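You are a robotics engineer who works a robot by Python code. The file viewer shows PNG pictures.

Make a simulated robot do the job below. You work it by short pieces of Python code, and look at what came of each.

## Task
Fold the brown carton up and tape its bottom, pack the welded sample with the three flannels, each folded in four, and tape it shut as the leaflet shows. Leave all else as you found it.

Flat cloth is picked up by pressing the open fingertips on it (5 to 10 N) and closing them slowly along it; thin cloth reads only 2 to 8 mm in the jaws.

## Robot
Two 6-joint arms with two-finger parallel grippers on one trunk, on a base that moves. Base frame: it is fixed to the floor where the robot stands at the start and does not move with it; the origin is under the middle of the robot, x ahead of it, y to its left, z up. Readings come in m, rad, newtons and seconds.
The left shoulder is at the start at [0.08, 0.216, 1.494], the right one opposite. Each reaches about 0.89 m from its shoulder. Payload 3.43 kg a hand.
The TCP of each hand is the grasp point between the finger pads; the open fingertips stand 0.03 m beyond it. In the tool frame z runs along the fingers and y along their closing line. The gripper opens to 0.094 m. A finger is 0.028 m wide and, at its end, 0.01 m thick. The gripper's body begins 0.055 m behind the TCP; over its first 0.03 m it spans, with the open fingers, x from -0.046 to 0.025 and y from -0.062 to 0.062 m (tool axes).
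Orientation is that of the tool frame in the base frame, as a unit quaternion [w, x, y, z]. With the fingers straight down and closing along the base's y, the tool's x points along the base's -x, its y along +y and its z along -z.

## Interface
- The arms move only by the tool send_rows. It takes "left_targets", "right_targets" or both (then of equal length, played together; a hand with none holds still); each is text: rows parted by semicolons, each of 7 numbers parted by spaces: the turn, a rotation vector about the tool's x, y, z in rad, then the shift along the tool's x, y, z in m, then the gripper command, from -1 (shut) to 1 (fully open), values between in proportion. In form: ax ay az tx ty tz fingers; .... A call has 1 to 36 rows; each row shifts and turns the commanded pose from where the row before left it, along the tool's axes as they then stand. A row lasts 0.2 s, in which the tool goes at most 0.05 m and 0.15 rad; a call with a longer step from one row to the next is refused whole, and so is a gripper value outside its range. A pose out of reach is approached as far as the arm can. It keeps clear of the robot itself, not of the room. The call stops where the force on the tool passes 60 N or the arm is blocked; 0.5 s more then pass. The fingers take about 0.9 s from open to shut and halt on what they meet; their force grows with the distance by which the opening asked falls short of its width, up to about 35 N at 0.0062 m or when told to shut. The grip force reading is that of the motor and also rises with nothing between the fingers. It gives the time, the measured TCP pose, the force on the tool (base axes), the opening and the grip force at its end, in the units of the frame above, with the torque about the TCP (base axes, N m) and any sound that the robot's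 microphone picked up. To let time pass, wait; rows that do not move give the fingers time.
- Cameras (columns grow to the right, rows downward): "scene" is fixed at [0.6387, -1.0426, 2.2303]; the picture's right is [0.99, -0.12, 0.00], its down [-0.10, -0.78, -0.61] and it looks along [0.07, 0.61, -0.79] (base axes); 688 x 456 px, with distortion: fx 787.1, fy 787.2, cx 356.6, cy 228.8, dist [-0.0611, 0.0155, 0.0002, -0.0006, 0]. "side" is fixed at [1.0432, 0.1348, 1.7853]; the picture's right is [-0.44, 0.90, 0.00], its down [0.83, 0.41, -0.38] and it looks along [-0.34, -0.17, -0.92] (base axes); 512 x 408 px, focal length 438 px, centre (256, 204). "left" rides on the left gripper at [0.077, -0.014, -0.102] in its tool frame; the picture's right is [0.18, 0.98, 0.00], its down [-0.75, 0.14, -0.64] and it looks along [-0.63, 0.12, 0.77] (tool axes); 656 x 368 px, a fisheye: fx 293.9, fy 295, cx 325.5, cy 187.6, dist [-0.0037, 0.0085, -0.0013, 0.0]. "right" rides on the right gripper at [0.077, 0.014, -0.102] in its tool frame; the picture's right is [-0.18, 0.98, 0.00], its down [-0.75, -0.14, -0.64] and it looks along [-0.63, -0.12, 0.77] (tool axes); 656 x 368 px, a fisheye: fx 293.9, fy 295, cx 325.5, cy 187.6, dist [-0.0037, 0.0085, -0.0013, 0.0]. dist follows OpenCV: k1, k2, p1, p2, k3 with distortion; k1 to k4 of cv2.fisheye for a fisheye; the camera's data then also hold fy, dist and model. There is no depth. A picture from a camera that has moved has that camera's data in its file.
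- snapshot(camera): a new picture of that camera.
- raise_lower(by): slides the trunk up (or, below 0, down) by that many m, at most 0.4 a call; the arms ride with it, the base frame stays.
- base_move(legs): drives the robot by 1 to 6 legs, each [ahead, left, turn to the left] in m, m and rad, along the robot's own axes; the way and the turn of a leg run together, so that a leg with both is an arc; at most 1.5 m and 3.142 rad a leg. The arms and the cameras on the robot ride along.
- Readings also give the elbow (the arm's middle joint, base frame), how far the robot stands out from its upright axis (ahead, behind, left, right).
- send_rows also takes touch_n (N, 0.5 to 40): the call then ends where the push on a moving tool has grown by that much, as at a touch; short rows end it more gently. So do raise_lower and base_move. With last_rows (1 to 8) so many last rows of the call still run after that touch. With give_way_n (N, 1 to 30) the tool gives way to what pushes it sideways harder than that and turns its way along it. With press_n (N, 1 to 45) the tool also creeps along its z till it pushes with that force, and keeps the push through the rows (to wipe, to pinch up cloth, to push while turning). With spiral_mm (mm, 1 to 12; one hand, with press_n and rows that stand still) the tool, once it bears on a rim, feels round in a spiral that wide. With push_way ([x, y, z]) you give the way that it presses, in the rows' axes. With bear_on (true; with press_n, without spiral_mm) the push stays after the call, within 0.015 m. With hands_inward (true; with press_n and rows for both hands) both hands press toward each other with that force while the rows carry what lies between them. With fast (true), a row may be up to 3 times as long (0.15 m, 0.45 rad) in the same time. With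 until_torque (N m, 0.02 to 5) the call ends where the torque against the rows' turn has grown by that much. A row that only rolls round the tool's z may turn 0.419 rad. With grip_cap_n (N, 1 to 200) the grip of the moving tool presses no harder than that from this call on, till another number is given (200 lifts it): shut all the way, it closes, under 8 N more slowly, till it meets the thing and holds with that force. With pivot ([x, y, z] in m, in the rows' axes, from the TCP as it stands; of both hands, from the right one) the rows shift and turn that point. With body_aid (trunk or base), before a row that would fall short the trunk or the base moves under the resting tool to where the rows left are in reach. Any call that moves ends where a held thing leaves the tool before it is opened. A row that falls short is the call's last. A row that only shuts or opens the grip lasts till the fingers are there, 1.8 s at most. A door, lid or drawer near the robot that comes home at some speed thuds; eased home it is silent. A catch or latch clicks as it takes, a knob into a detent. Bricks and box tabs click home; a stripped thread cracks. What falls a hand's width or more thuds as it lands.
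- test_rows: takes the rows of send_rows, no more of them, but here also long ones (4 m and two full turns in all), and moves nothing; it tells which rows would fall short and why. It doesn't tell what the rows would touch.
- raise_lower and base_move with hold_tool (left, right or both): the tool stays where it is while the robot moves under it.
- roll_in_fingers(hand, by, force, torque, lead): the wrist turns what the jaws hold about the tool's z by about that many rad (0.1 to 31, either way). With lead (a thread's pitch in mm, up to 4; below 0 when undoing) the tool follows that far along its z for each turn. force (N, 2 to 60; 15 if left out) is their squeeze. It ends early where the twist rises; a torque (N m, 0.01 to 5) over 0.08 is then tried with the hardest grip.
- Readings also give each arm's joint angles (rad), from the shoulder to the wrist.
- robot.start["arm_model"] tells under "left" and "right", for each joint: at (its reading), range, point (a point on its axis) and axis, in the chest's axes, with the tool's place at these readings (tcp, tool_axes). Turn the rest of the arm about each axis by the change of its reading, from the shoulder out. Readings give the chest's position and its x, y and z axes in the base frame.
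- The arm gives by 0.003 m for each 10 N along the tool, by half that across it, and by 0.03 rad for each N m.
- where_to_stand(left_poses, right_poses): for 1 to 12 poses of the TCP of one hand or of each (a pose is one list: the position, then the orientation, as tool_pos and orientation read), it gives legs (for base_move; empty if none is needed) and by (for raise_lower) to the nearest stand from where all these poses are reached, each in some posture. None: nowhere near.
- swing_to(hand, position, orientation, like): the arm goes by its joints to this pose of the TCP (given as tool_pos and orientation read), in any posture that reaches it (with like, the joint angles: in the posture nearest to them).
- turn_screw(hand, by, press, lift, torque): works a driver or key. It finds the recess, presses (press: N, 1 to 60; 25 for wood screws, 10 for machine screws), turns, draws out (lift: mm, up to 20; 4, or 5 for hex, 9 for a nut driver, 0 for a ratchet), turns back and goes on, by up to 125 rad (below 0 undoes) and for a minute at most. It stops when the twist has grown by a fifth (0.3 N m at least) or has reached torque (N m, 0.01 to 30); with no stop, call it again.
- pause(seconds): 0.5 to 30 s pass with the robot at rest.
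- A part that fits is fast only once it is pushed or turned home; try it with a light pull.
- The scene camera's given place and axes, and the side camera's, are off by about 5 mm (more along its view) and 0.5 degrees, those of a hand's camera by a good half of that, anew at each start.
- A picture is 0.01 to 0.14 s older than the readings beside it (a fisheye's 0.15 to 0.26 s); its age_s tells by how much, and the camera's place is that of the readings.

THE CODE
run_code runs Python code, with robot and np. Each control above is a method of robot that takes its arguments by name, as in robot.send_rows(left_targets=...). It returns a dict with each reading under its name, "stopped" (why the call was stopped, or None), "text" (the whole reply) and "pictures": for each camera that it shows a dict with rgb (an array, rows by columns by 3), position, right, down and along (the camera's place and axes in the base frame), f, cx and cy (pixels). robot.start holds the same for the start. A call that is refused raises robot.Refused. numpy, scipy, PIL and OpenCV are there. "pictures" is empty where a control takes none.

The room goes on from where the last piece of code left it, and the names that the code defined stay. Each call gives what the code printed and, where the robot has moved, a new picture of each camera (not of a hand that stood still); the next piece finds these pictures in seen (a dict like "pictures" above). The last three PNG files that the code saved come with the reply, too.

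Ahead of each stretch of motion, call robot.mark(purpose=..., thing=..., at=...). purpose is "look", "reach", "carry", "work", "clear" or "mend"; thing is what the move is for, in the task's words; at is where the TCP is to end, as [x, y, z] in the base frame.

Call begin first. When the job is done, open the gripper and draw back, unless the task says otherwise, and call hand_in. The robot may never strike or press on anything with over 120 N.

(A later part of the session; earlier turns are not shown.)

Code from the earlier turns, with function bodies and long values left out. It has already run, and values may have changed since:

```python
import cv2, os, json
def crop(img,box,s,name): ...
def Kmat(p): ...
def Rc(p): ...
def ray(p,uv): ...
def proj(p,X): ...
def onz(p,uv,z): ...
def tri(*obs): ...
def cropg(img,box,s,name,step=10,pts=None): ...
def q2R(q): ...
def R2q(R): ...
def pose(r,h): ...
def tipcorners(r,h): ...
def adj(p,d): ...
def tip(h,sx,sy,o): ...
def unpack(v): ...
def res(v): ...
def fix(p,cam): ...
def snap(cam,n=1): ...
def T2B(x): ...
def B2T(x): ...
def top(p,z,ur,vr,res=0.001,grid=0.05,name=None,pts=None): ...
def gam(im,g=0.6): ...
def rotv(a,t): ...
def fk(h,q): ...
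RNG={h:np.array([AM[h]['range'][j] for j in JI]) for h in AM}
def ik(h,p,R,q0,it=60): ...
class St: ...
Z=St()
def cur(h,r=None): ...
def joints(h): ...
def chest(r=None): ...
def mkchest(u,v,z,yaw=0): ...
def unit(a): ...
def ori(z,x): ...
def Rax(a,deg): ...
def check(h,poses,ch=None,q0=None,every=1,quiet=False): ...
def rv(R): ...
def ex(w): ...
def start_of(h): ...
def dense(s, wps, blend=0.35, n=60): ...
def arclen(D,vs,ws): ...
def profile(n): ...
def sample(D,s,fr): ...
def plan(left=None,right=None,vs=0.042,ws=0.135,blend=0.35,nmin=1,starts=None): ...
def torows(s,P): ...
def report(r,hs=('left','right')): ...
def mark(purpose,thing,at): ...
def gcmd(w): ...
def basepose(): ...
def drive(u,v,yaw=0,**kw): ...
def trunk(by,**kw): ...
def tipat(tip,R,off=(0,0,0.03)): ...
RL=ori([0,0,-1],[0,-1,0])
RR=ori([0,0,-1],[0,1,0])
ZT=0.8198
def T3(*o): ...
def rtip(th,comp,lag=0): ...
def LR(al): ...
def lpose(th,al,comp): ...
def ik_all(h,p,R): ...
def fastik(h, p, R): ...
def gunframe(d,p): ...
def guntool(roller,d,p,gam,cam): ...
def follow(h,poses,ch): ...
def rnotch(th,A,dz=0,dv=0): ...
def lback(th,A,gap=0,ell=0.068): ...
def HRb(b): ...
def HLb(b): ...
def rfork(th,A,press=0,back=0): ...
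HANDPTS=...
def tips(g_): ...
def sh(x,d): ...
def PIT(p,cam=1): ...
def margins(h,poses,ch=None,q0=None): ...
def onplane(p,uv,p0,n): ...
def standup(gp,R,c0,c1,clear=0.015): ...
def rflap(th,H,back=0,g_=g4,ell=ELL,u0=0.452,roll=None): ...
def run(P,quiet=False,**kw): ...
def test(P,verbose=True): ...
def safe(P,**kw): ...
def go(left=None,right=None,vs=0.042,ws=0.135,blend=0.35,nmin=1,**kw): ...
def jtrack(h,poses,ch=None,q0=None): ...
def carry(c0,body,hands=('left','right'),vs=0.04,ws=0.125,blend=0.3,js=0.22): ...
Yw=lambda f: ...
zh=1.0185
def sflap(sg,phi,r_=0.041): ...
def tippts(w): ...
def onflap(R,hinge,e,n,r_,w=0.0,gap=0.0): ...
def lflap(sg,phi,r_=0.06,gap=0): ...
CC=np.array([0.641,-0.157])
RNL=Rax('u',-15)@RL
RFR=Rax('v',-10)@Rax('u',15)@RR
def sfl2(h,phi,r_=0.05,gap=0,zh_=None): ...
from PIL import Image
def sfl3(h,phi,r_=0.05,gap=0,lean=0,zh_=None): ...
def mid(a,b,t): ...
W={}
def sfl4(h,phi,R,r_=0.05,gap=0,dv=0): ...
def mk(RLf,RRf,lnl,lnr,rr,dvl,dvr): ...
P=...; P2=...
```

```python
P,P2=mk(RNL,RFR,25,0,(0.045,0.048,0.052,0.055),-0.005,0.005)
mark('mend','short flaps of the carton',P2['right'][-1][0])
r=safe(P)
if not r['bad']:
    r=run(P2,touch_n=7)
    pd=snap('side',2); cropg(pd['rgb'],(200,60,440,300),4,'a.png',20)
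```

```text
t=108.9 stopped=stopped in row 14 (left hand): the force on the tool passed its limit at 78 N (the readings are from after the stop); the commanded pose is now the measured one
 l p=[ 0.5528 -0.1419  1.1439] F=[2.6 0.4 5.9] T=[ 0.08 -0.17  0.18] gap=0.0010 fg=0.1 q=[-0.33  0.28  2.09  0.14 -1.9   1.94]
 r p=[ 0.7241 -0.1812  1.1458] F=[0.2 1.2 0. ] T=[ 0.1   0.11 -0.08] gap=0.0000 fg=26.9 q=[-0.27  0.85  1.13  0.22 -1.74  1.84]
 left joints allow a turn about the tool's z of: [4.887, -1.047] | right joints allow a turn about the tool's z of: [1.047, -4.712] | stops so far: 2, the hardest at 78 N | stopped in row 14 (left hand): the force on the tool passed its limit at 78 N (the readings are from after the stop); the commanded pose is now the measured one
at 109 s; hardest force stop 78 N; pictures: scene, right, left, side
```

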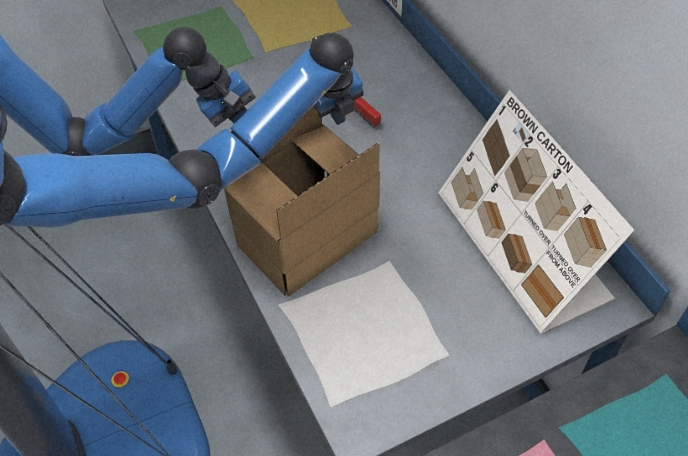

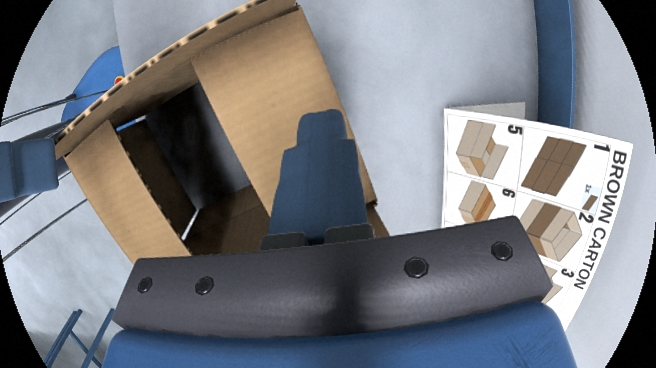

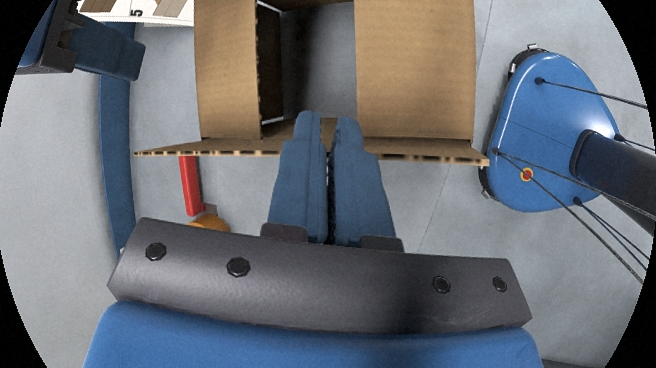

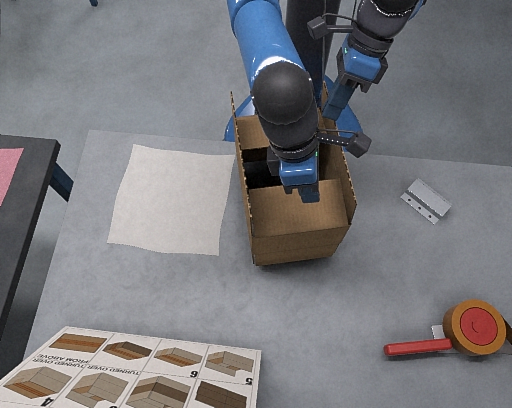

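```python
ps=snap('scene',4); pd=snap('side',4); pl=snap('left',2); pr=snap('right',2)
cropg(ps['rgb'],(200,70,420,310),5,'a.png',20); cropg(pd['rgb'],(200,60,440,300),5,'b.png',20)
Image.fromarray(np.vstack([cv2.resize(x['rgb'],None,fx=2,fy=2,interpolation=cv2.INTER_CUBIC) for x in (pl,pr)])).save('c.png')
for h in P:
    for x in P[h]: print(h[0],(x[0]+0.03*x[1][:,2]).round(3))
```

```text
l [ 0.641 -0.064  1.087]
l [ 0.641 -0.061  1.1  ]
l [ 0.642 -0.056  1.116]
l [ 0.641 -0.054  1.131]
l [ 0.635 -0.057  1.139]
l [ 0.625 -0.067  1.142]
l [ 0.613 -0.079  1.142]
l [ 0.601 -0.092  1.142]
l [ 0.589 -0.104  1.142]
l [ 0.577 -0.116  1.142]
l [ 0.565 -0.13   1.139]
l [ 0.559 -0.143  1.106]
l [ 0.558 -0.152  1.068]
l [ 0.56  -0.158  1.03 ]
l [ 0.56  -0.158  1.006]
l [ 0.558 -0.158  0.988]
l [ 0.557 -0.158  0.98 ]
r [ 0.642 -0.251  1.087]
r [ 0.642 -0.255  1.098]
r [ 0.642 -0.259  1.112]
r [ 0.642 -0.262  1.126]
r [ 0.646 -0.261  1.136]
r [ 0.655 -0.254  1.14 ]
r [ 0.667 -0.243  1.14 ]
r [ 0.679 -0.231  1.139]
r [ 0.692 -0.22   1.139]
r [ 0.704 -0.208  1.139]
r [ 0.716 -0.196  1.139]
r [ 0.728 -0.183  1.136]
r [ 0.733 -0.17   1.101]
r [ 0.734 -0.161  1.062]
r [ 0.728 -0.156  1.024]
r [ 0.723 -0.156  0.996]
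r [ 0.728 -0.156  0.983]
at 109 s; pictures: a.png, b.png, c.png
```

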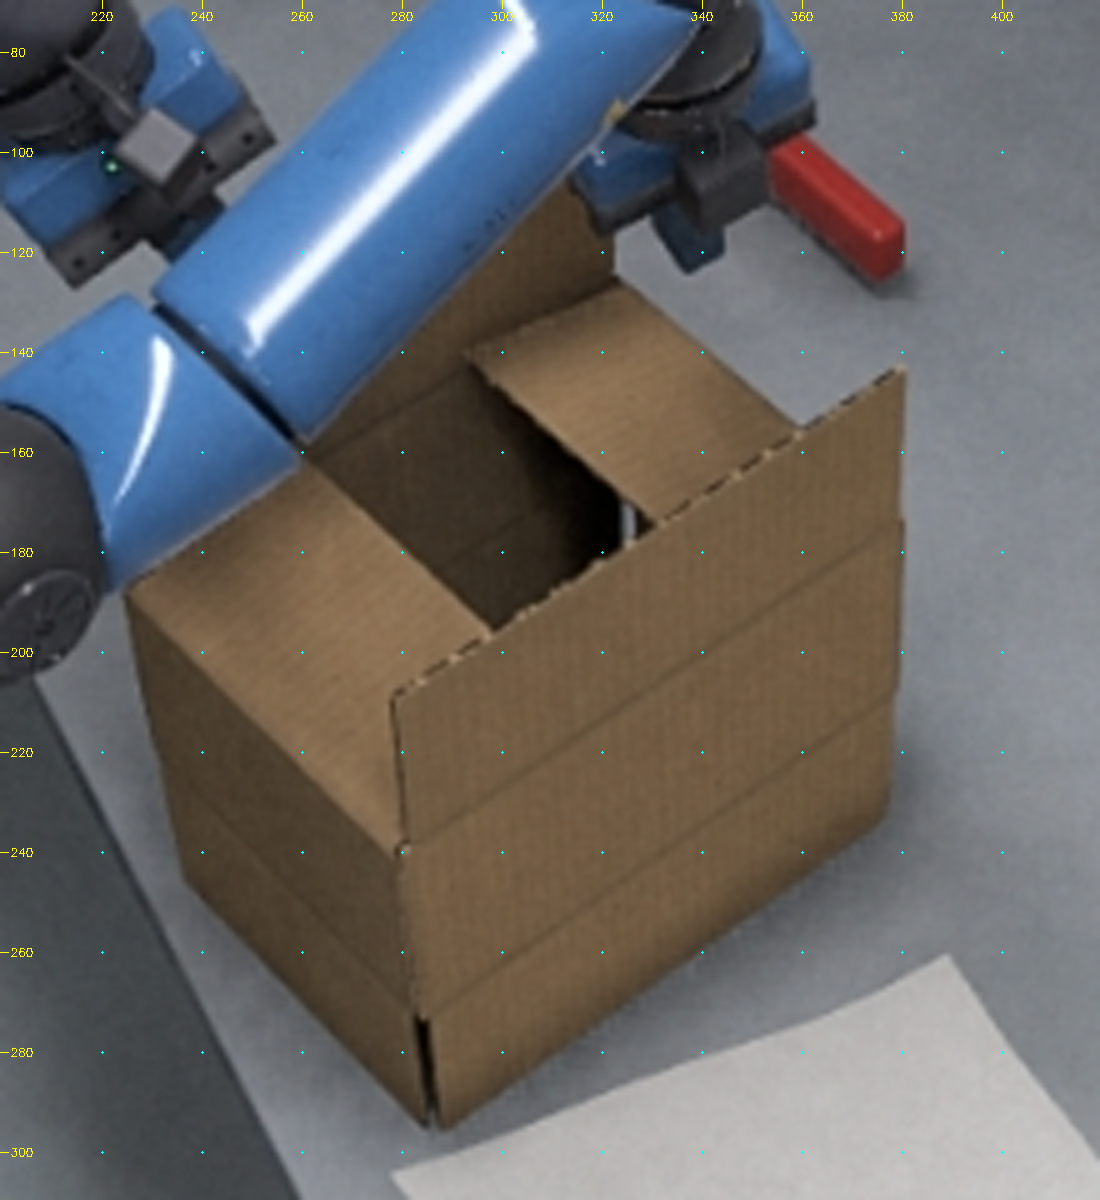

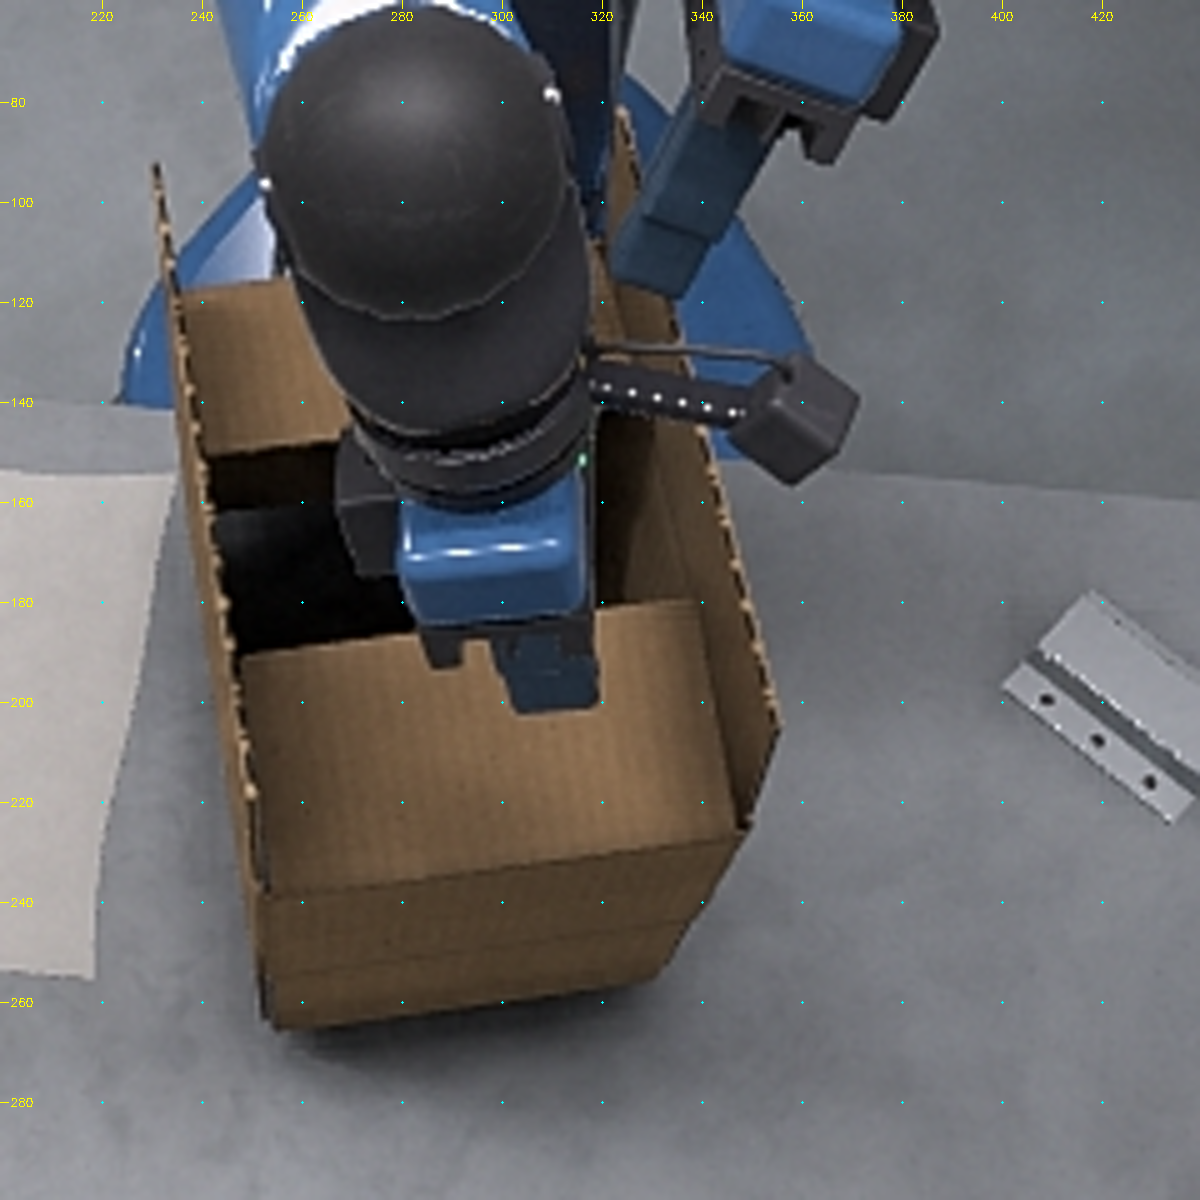

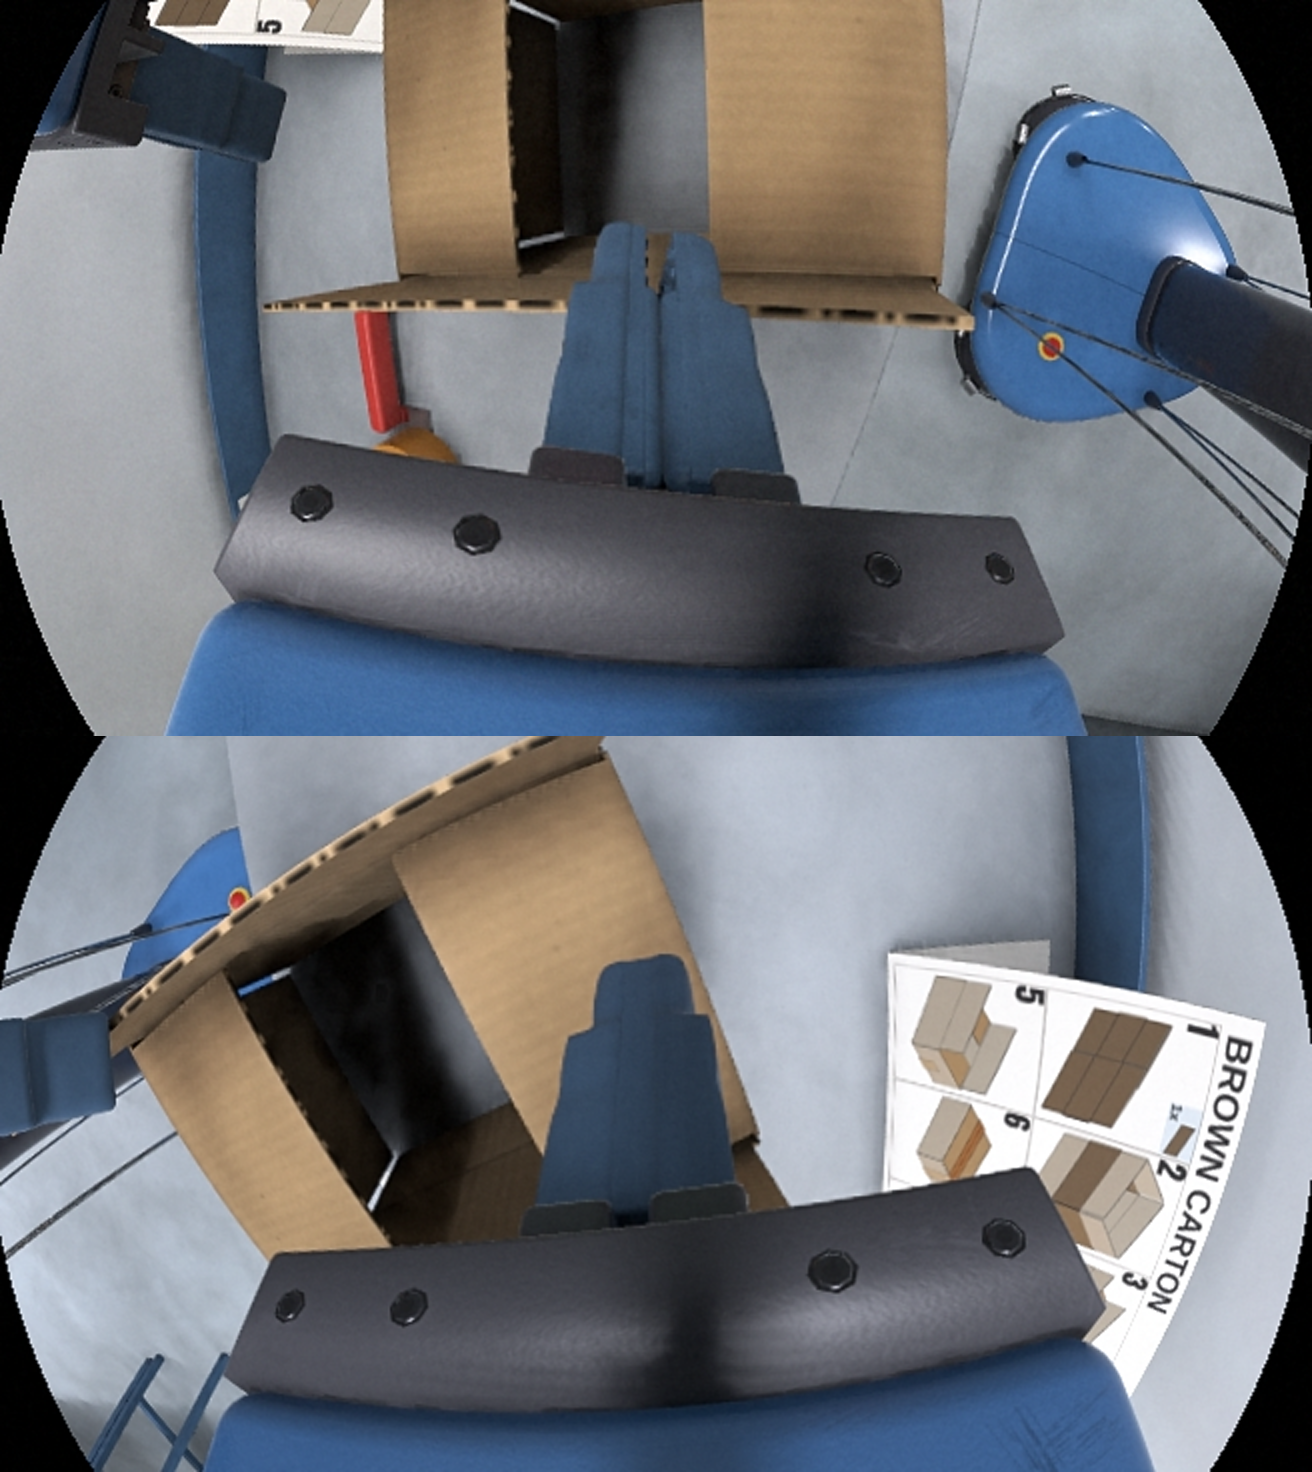

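```python
def oz(p,uv,z): return B2T(onz(p,uv,z))
print('side',[oz(pd,uv,1.02).round(4) for uv in[(253.5,238.5),(348.5,226),(236,117.5)]])
print('scene',[oz(ps,uv,1.02).round(4) for uv in[(279,239),(225,187),(324,126),(380,174)]])
print('flap tops',T3((pd,(231,92)),(ps,(278.5,208.5))),T3((pd,(249.5,218)),(ps,(380,143.5))))
print([oz(pd,uv,1.112).round(4) for uv in[(231,92),(249.5,218),(323.5,81),(355.5,205)]])
print('feet',[oz(ps,uv,ZT).round(4) for uv in[(236,245),(286,295),(377,232)]],[oz(pd,uv,ZT).round(4) for uv in[(254,265),(331,255)]])
print('short flap edge',T3((pd,(338.5,179.5)),(ps,(293,140.5))))
```

```text
side [array([ 0.779 , -0.2647,  1.02  ]), array([ 0.7374, -0.0923,  1.02  ]), array([ 0.5235, -0.3269,  1.02  ])]
scene [array([ 0.5247, -0.3298,  1.02  ]), array([ 0.4809, -0.159 ,  1.02  ]), array([ 0.7349, -0.095 ,  1.02  ]), array([ 0.7764, -0.2722,  1.02  ])]
flap tops (array([ 0.53  , -0.3319,  1.1124]), [0.0004, 0.0004]) (array([ 0.7738, -0.2716,  1.1107]), [0.0003, 0.0003])
[array([ 0.5293, -0.3317,  1.112 ]), array([ 0.7741, -0.2713,  1.112 ]), array([ 0.4872, -0.1619,  1.112 ]), array([ 0.7337, -0.0988,  1.112 ])]
feet [array([ 0.4802, -0.1564,  0.8198]), array([ 0.5249, -0.3281,  0.8198]), array([ 0.7765, -0.2684,  0.8198])] [array([ 0.7769, -0.2648,  0.8198]), array([ 0.7364, -0.0929,  0.8198])]
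short flap edge (array([ 0.6519, -0.1164,  1.0349]), [0.0008, 0.0008])
at 109 s; pictures: none, as the robot has not moved
```

```python
CC=np.array([0.6297,-0.2125]); CY=13.9
def CF(): return Rax('z',CY),np.array([CC[0],CC[1],0.])
def c2t(x):
    Q,c=CF(); return (c+Q@x[0],Q@x[1])+tuple(x[2:])
def t2c(x):
    Q,c=CF(); return (Q.T@(x[0]-c),Q.T@x[1])+tuple(x[2:])
print(HANDPTS)
# hand hull points (tool axes), camera side offset by hand
def hull(h,w=0.0):
    s=-1 if h=='left' else 1
    L=[[x,y,z] for x in(-.046,.025) for y in(-.062,.062) for z in(-.055,-.085,-0.11)]
    L+=[[-0.062,y,z] for y in(-.025,.025) for z in(-.06,-.08,-.10)]
    L+=[[0.098,s*0.014+y,-0.107] for y in(-.018,.018)]+[[0.076,s*0.014+y,-0.085] for y in(-.018,.018)]+[[0.087,s*0.014+y,-0.096] for y in(-.018,.018)]
    L+=[[x,y*(w/2+0.016),z] for x in(-.016,.016) for y in(-1,1) for z in(-.05,-.02,0)]
    return np.vstack([L,tippts(w)])
def chan(h,poses,ztop=1.116):
    out=[]
    for x in poses:
        p,R=t2c(x)[:2]; X=p+hull(h)@R.T; X=X[(X[:,2]<ztop)&(np.abs(X[:,0])<0.135)]
        if len(X): out.append((X[:,1].min(),X[:,1].max()))
    out=np.array(out); return out[:,0].min().round(3),out[:,1].max().round(3)
def sfc(h,phi,R,r_=0.05,gap=0,dv=0):
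    t=np.radians(phi); sg=-1 if h=='left' else 1
    e=np.array([-sg*np.sin(t),0,np.cos(t)]); n=np.array([sg*np.cos(t),0,np.sin(t)])
    return c2t((onflap(R,np.array([sg*0.13,dv,zh]),e,n,r_,0,gap),R,-1))
def mk2(tl,tr,lnl,lnr,rr,dvl,dvr,starts=None):
    W={};W2={}
    for h,Rf,ln,dv in(('left',Rax('u',-tl)@RL,lnl,dvl),('right',Rax('v',-lnr)@Rax('u',tr)@RR,0,dvr)):
        p,R=(starts or {}).get(h,cur(h))[:2]; f=lambda phi,k,r_,gap=0: sfc(h,phi,Rax('v',-ln*k)@Rf,r_,gap,dv)
        hov=f(80,1,rr[0])
        if h=='left': w=[(p+[0,0,0.016],R,-1),(np.r_[hov[0][:2],1.158],hov[1],-1)]
        else: w=[(p+[0,0,0.012],R,-1),(np.r_[hov[0][:2],1.152],hov[1],-1)]
        W[h]=w+[f(80,0.7,rr[0],0.008)]
        W2[h]=[f(100,0.5,rr[0]),f(120,0.25,rr[1]),f(140,0,rr[2]),f(152,0,rr[3]),f(164,0,rr[3])]
    P=plan(W['left'],W['right'],starts=starts); P2=plan(W2['left'],W2['right'],vs=0.012,starts={h:P[h][-1] for h in P})
    return P,P2
for a in [(10,10,25,8,(0.045,0.048,0.052,0.055),-0.005,0.005),(15,15,25,10,(0.045,0.048,0.052,0.055),-0.012,0.012),(10,15,25,4,(0.042,0.046,0.05,0.055),-0.005,0.012)]:
    P,P2=mk2(*a); print(a,len(P['left']),len(P2['left']))
    for h in P: print(margins(h,P[h]+P2[h]),chan(h,P[h][3:]+P2[h]))
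    test({h:P[h]+P2[h] for h in P})
```

```text
[[-0.046 -0.062 -0.055]
 [-0.046 -0.062 -0.085]
 [-0.046  0.062 -0.055]
 [-0.046  0.062 -0.085]
 [ 0.025 -0.062 -0.055]
 [ 0.025 -0.062 -0.085]
 [ 0.025  0.062 -0.055]
 [ 0.025  0.062 -0.085]
 [ 0.098  0.    -0.107]
 [ 0.075  0.    -0.09 ]
 [-0.06   0.    -0.08 ]]
(10, 10, 25, 8, (0.045, 0.048, 0.052, 0.055), -0.005, 0.005) 7 10
mar [1.23 1.45 0.46 2.65 0.07 0.62]  min|q6| 1.75 maxdq 0.15 Dmax 0.550 end [-0.52  0.36  1.51  0.13 -1.75  2.39] (np.float64(-0.069), np.float64(0.079))
mar [1.59 1.25 0.49 2.64 0.19 1.16]  min|q6| 1.30 maxdq 0.11 Dmax 0.676 end [-0.27  0.92  0.52  0.18 -1.3   1.54] (np.float64(-0.079), np.float64(0.078))
TEST: left hand would fall short: row 3, 4, 5, 6, 7, 9, 10, 11, 12, 13, 14, 15 (row 3: the arm would meet the other arm; short by 0.036 m and 0.105 rad; another posture of the arm reaches the last pose; with body_aid the robot looks for a place from which the rows are in reach)
right hand would fall short: row 4 (row 4: the arm would meet the other arm; short by 0.013 m and 0.035 rad; another posture of the arm reaches the last pose; with body_aid the robot looks for a place from which the rows are in reach)
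(15, 15, 25, 10, (0.045, 0.048, 0.052, 0.055), -0.012, 0.012) 7 10
mar [1.25 1.45 0.46 2.67 0.08 0.63]  min|q6| 1.69 maxdq 0.14 Dmax 0.543 end [-0.5   0.33  1.54  0.19 -1.69  2.38] (np.float64(-0.063), np.float64(0.082))
mar [1.6  1.3  0.57 2.59 0.21 1.16]  min|q6| 1.31 maxdq 0.10 Dmax 0.671 end [-0.25  0.87  0.6   0.27 -1.31  1.49] (np.float64(-0.082), np.float64(0.063))
TEST: left hand would fall short: row 3, 4, 5, 6, 7, 10, 11, 12, 13, 14, 15 (row 3: the arm would meet the other arm; short by 0.029 m and 0.07 rad; another posture of the arm reaches the last pose; with body_aid the robot looks for a place from which the rows are in reach)
(10, 15, 25, 4, (0.042, 0.046, 0.05, 0.055), -0.005, 0.012) 7 10
mar [1.23 1.45 0.46 2.65 0.07 0.62]  min|q6| 1.75 maxdq 0.15 Dmax 0.550 end [-0.52  0.36  1.51  0.13 -1.75  2.39] (np.float64(-0.069), np.float64(0.079))
out of reach 0.687 (np.float64(-0.082), np.float64(0.063))
TEST: left hand would fall short: row 3, 4, 5, 6, 7, 10, 11, 12, 13 (row 3: the arm would meet the other arm; short by 0.034 m and 0.105 rad; another posture of the arm reaches the last pose; with body_aid the robot looks for a place from which the rows are in reach)
right hand would fall short: row 17 (row 17: the arm is stretched; short by 0.004 m and 0.0 rad; the last pose is in reach with the trunk moved by -0.05 m; with body_aid the robot looks for a place from which the rows are in reach)
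at 109 s; pictures: scene, side
```

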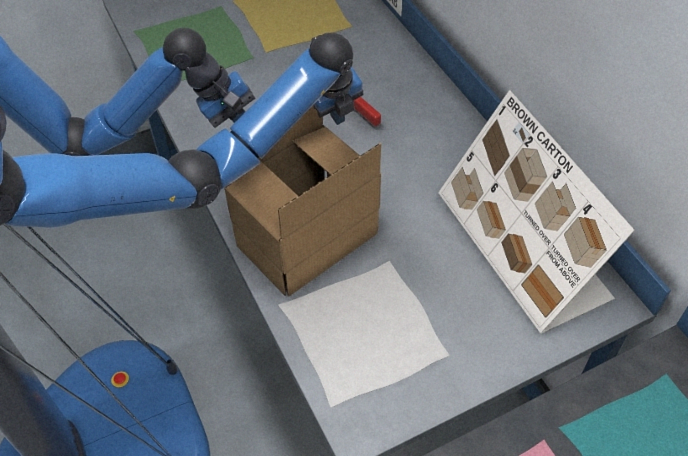

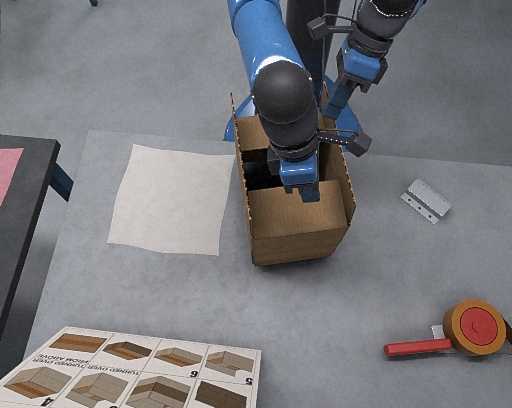

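```python
def mk3(RLf,tr,lnl,lnr,rr,dvl,dvr,starts=None):
    W={};W2={}
    for h,Rf,ln,dv in(('left',RLf,lnl,dvl),('right',Rax('v',-lnr)@Rax('u',tr)@RR,0,dvr)):
        p,R=(starts or {}).get(h,cur(h))[:2]; f=lambda phi,k,r_,gap=0: sfc(h,phi,Rax('v',-ln*k)@Rf,r_,gap,dv)
        hov=f(80,1,rr[0])
        if h=='left': w=[(p+[0,0,0.018],mid(R,hov[1],0.1),-1),(np.r_[(hov[0][:2]+p[:2])/2,1.165],mid(R,hov[1],0.7),-1),(np.r_[hov[0][:2],1.15],hov[1],-1)]
        else: w=[(p+[0,0,0.012],R,-1),(np.r_[hov[0][:2],1.152],hov[1],-1)]
        W[h]=w+[f(80,0.7,rr[0],0.008)]
        W2[h]=[f(100,0.5,rr[0]),f(120,0.25,rr[1]),f(140,0,rr[2]),f(152,0,rr[3]),f(164,0,rr[3])]
    P=plan(W['left'],W['right'],starts=starts); P2=plan(W2['left'],W2['right'],vs=0.012,starts={h:P[h][-1] for h in P})
    return P,P2
import contextlib,io
for a in [(Rax('u',-8)@PIT(86),10,25,8,(0.045,0.048,0.052,0.055),0.0,0.003),(Rax('u',-10)@Rax('z',-20)@PIT(86),12,25,8,(0.045,0.048,0.052,0.055),-0.003,0.006)]:
    P,P2=mk3(*a); print(a[1:],len(P['left']),len(P2['left']))
    for h in P: print(margins(h,P[h]+P2[h]),chan(h,P[h][3:]+P2[h]))
    test({h:P[h]+P2[h] for h in P})
```

```text
(10, 25, 8, (0.045, 0.048, 0.052, 0.055), 0.0, 0.003) 14 10
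mar [1.22 1.44 0.46 2.56 0.02 1.1 ]  min|q6| 1.74 maxdq 0.12 Dmax 0.542 end [-0.55  0.35  1.55  0.05 -1.75  0.82] (np.float64(-0.05), np.float64(0.081))
mar [1.6  1.25 0.49 2.64 0.19 1.16]  min|q6| 1.30 maxdq 0.11 Dmax 0.676 end [-0.27  0.92  0.52  0.18 -1.3   1.53] (np.float64(-0.081), np.float64(0.076))
TEST: left hand would fall short: row 7, 8, 9, 10, 11, 12, 13, 14 (row 7: the arm would meet the other arm; short by 0.007 m and 0.14 rad; another posture of the arm reaches the last pose; with body_aid the robot looks for a place from which the rows are in reach)
(12, 25, 8, (0.045, 0.048, 0.052, 0.055), -0.003, 0.006) 17 10
mar [1.23 1.44 0.46 2.61 0.03 1.1 ]  min|q6| 1.69 maxdq 0.12 Dmax 0.539 end [-0.53  0.33  1.55  0.09 -1.69  0.46] (np.float64(-0.059), np.float64(0.09))
mar [1.6  1.24 0.48 2.64 0.2  1.16]  min|q6| 1.30 maxdq 0.11 Dmax 0.676 end [-0.26  0.92  0.51  0.22 -1.3   1.51] (np.float64(-0.082), np.float64(0.073))
TEST: left hand would fall short: row 13, 14 (row 13: the arm would meet the other arm; short by 0.011 m and 0.122 rad; another posture of the arm reaches the last pose; with body_aid the robot looks for a place from which the rows are in reach)
right hand would fall short: row 13 (row 13: the arm would meet the other arm; short by 0.007 m and 0.0 rad; another posture of the arm reaches the last pose; with body_aid the robot looks for a place from which the rows are in reach)
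at 109 s; pictures: scene, side
```

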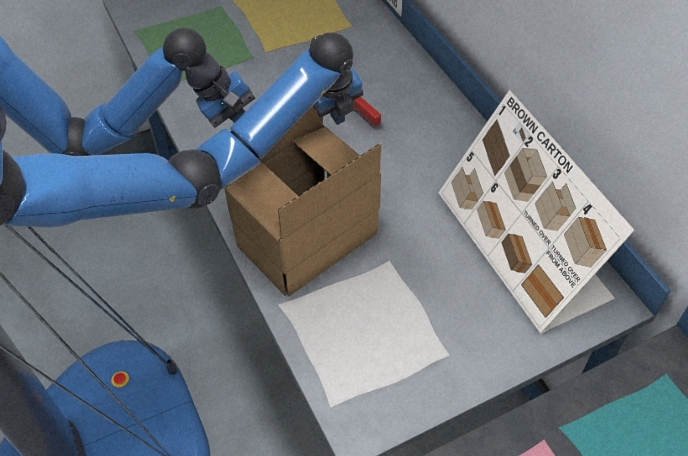

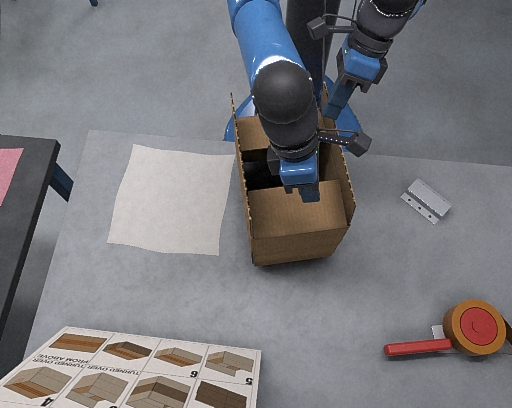

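```python
def sfd(sg,phi,R,r_=0.05,gap=0,dv=0):
    t=np.radians(phi)
    e=np.array([-sg*np.sin(t),0,np.cos(t)]); n=np.array([sg*np.cos(t),0,np.sin(t)])
    return c2t((onflap(R,np.array([sg*0.13,dv,zh]),e,n,r_,0,gap),R,-1))
def mk4(Rn,Rf,lnn,rr,dvn,dvf):
    W={};W2={}
    for h,sg,R0,ln,dv in(('left',1,Rf,0,dvf),('right',-1,Rn,lnn,dvn)):
        p,R=cur(h); f=lambda phi,k,r_,gap=0: sfd(sg,phi,Rax('v',-ln*k)@R0,r_,gap,dv)
        hov=f(80,1,rr[0])
        if h=='left': w=[(p+[0,0.008,0.022],R,-1),(np.array([0.63,-0.10,1.172]),mid(R,hov[1],0.4),-1),(np.r_[hov[0][:2]+[0,0.004],1.16],hov[1],-1)]
        else: w=[(p+[0,-0.012,0.022],R,-1),(np.array([0.655,-0.29,1.172]),mid(R,hov[1],0.55),-1),(np.r_[hov[0][:2],1.16],hov[1],-1)]
        W[h]=w+[f(80,0.7,rr[0],0.008)]
        W2[h]=[f(100,0.5,rr[0]),f(120,0.25,rr[1]),f(140,0,rr[2]),f(152,0,rr[3]),f(164,0,rr[3])]
    P=plan(W['left'],W['right']); P2=plan(W2['left'],W2['right'],vs=0.012,starts={h:P[h][-1] for h in P})
    return P,P2
for a in [(Rax('v',-3)@Rax('u',10)@RR,Rax('v',-8)@Rax('u',-10)@RL,30,(0.045,0.048,0.052,0.055),0.004,-0.004),(Rax('u',6)@PIT(86),Rax('v',-10)@Rax('u',-10)@RL,30,(0.045,0.048,0.052,0.055),0.002,-0.004)]:
    P,P2=mk4(*a); print(a[2:],len(P['left']),len(P2['left']))
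    for h in P: print(margins(h,P[h]+P2[h]),chan(h,P[h][3:]+P2[h]))
    test({h:P[h]+P2[h] for h in P})
```

```text
(30, (0.045, 0.048, 0.052, 0.055), 0.004, -0.004) 10 10
mar [1.53 1.32 0.45 2.7  0.02 0.84]  min|q6| 1.30 maxdq 0.21 Dmax 0.667 end [-0.32  0.84  0.67  0.07 -1.3   2.13] (np.float64(-0.077), np.float64(0.08))
mar [1.59 1.29 0.37 2.61 0.1  1.17]  min|q6| 1.73 maxdq 0.22 Dmax 0.611 end [-0.28  0.25  1.68  0.18 -1.87  1.64] (np.float64(-0.08), np.float64(0.068))
TEST: every row is in reach
(30, (0.045, 0.048, 0.052, 0.055), 0.002, -0.004) 18 10
mar [1.52 1.35 0.45 2.71 0.03 0.83]  min|q6| 1.30 maxdq 0.11 Dmax 0.661 end [-0.33  0.8   0.74  0.05 -1.3   2.14] (np.float64(-0.077), np.float64(0.08))
mar [1.55 1.31 0.37 2.64 0.09 1.17]  min|q6| 1.72 maxdq 0.14 Dmax 0.611 end [-0.31  0.26  1.69  0.11 -1.87  0.09] (np.float64(-0.075), np.float64(0.055))
TEST: every row is in reach
at 109 s; pictures: scene, side
```

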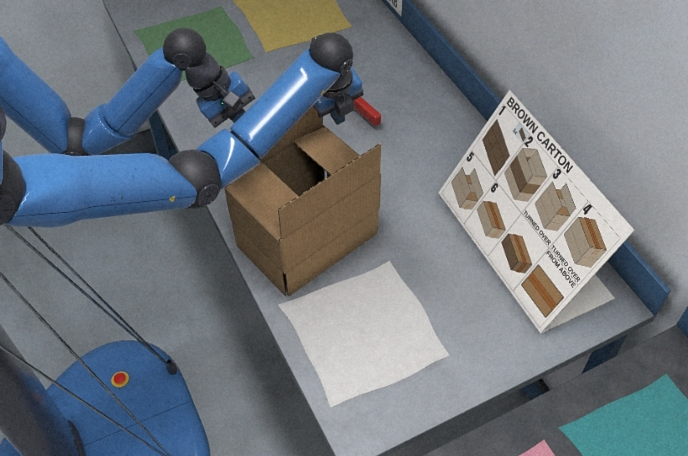

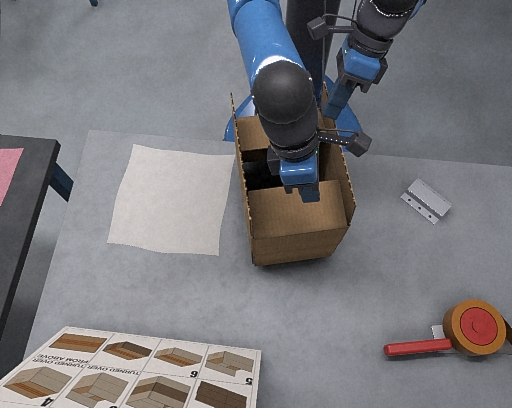

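```python
P,P2=mk4(Rax('v',-3)@Rax('u',10)@RR,Rax('v',-8)@Rax('u',-10)@RL,30,(0.045,0.048,0.052,0.055),0.005,-0.004)
for h in P: print([ (x[0]+0.03*x[1][:,2]).round(3).tolist() for x in P[h]])
mark('mend','short flaps of the carton',P['right'][-1][0])
r=safe(P)
pd=snap('side',2); ps=snap('scene',2)
cor=np.array([c2t((np.array([a*0.1315,b*0.09,z]),np.eye(3)))[0] for a in(-1,1) for b in(-1,1) for z in(1.02,1.112)])
cropg(pd['rgb'],(200,60,440,300),4,'a.png',20,pts=proj(pd,T2B(cor))); cropg(ps['rgb'],(200,70,420,310),4,'b.png',20,pts=proj(ps,T2B(cor)))
```

```text
[[0.564, -0.146, 1.129], [0.581, -0.134, 1.14], [0.614, -0.119, 1.143], [0.648, -0.118, 1.142], [0.674, -0.142, 1.138], [0.698, -0.167, 1.134], [0.718, -0.189, 1.117], [0.721, -0.192, 1.081], [0.721, -0.193, 1.053], [0.721, -0.194, 1.04]]
[[0.729, -0.18, 1.13], [0.717, -0.204, 1.14], [0.695, -0.238, 1.142], [0.668, -0.267, 1.144], [0.629, -0.265, 1.142], [0.592, -0.248, 1.139], [0.557, -0.231, 1.129], [0.548, -0.227, 1.089], [0.548, -0.228, 1.057], [0.548, -0.228, 1.042]]
t=111.5 stopped=None
 l p=[ 0.7163 -0.19    1.0639] F=[-0.2 -0.7  1.1] T=[0.17 0.03 0.3 ] gap=0.0000 fg=0.0 q=[-0.33  0.79  0.99  0.07 -1.57  2.15] dev=[ 0.2 -0.1 -5.8] 0.009
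 r p=[ 0.5383 -0.2359  1.0683] F=[-0.4 -0.5  1.4] T=[0.22 0.17 0.14] gap=0.0000 fg=27.4 q=[-0.28  0.14  2.02  0.17 -1.73  1.61] dev=[ 0.8 -0.4 -0.5] 0.003
 left joints allow a turn about the tool's z of: [5.061, -0.698] | right joints allow a turn about the tool's z of: [1.396, -4.538] | stops so far: 2, the hardest at 78 N
at 112 s; pictures: scene, right, left, side, a.png, b.png
```

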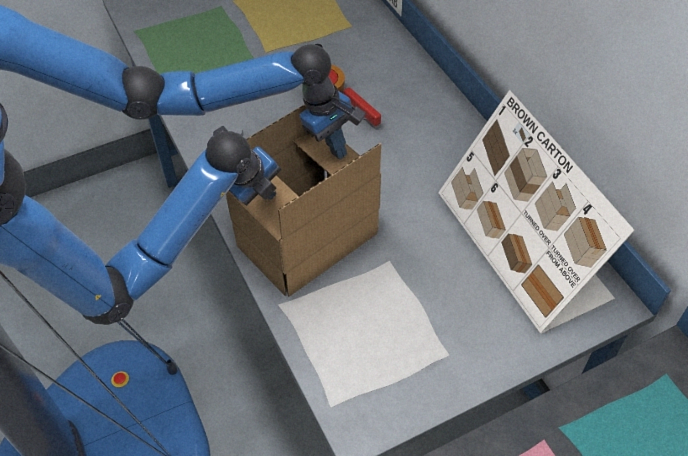

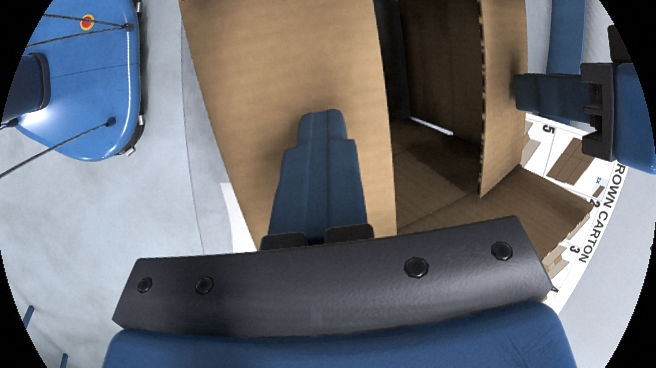

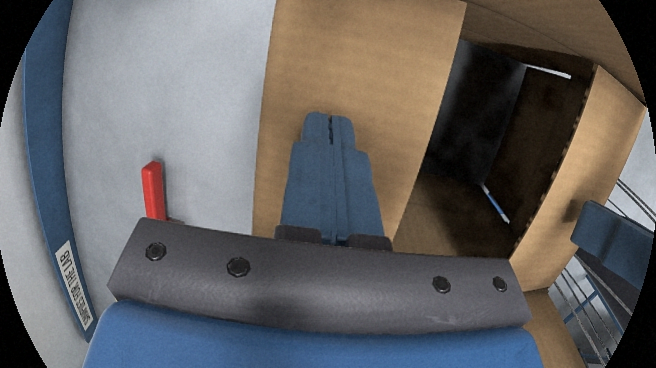

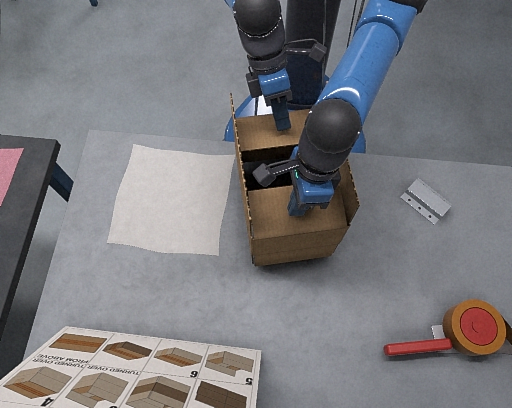

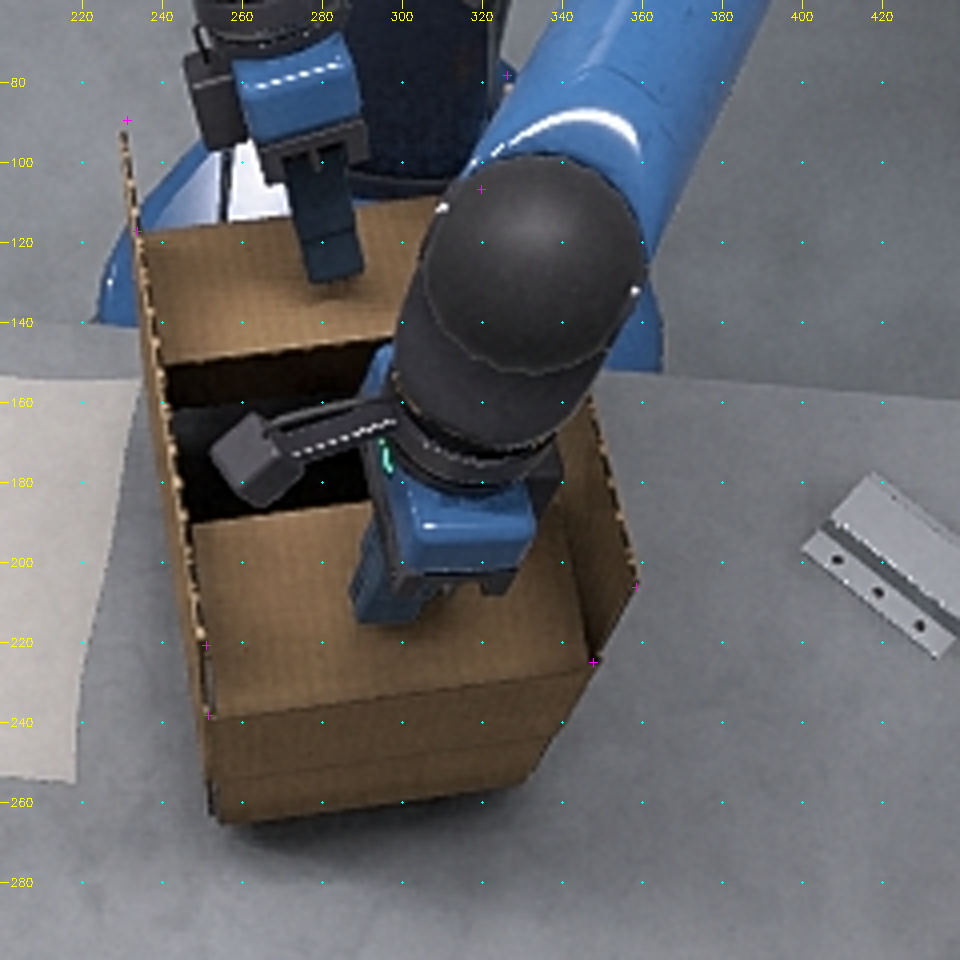

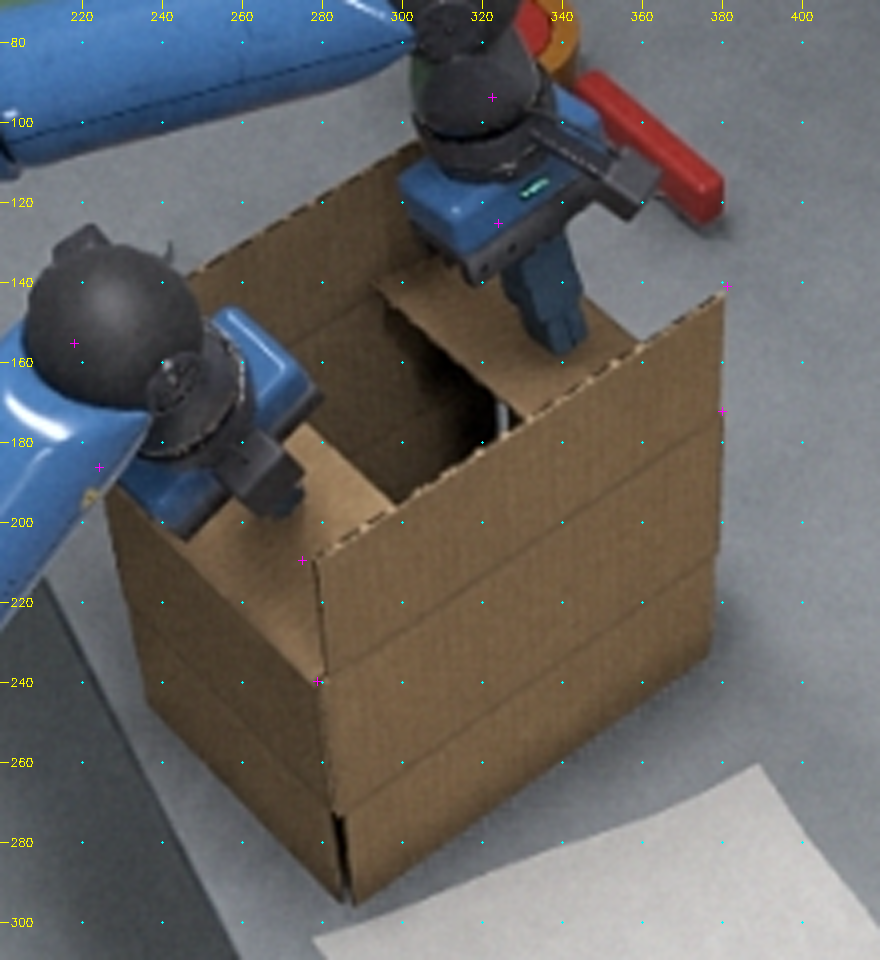

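```python
Z.cmd={}
Rn,Rf=Rax('v',-3)@Rax('u',10)@RR,Rax('v',-8)@Rax('u',-10)@RL
def deep(sg,R0,ln,dv):
    f=lambda phi,k,r_,gap=0: sfd(sg,phi,Rax('v',-ln*k)@R0,r_,gap,dv)
    return [f(100,0.45,0.047),f(120,0.2,0.05),f(140,0,0.054),f(152,0,0.056),f(164,0,0.057)]
P2=plan(deep(1,Rf,0,-0.002),deep(-1,Rn,30,0.005),vs=0.012)
mark('work','short flaps of the carton',P2['right'][-1][0])
r=safe(P2,touch_n=14)
pd=snap('side',2); ps=snap('scene',2)
cropg(pd['rgb'],(200,60,440,300),4,'a.png',20,pts=proj(pd,T2B(cor))); cropg(ps['rgb'],(200,70,420,310),4,'b.png',20,pts=proj(ps,T2B(cor)))
```

```text
t=115.5 stopped=None
 l p=[ 0.7217 -0.1872  0.9919] F=[-2.9 -2.2  3.2] T=[-0.18 -0.04  0.17] gap=0.0000 fg=0.0 q=[-0.32  0.83  0.7   0.08 -1.32  2.13] dev=[-1.7 -1.2  1.8] 0.006
 r p=[ 0.5304 -0.2362  0.9944] F=[2.9 1.8 3. ] T=[-0.11  0.23  0.12] gap=0.0000 fg=27.0 q=[-0.28  0.25  1.68  0.19 -1.87  1.64] dev=[-0.   1.1  2.2] 0.008
 left joints allow a turn about the tool's z of: [5.061, -0.873] | right joints allow a turn about the tool's z of: [1.222, -4.538] | stops so far: 2, the hardest at 78 N
at 116 s; pictures: scene, right, left, side, a.png, b.png
```

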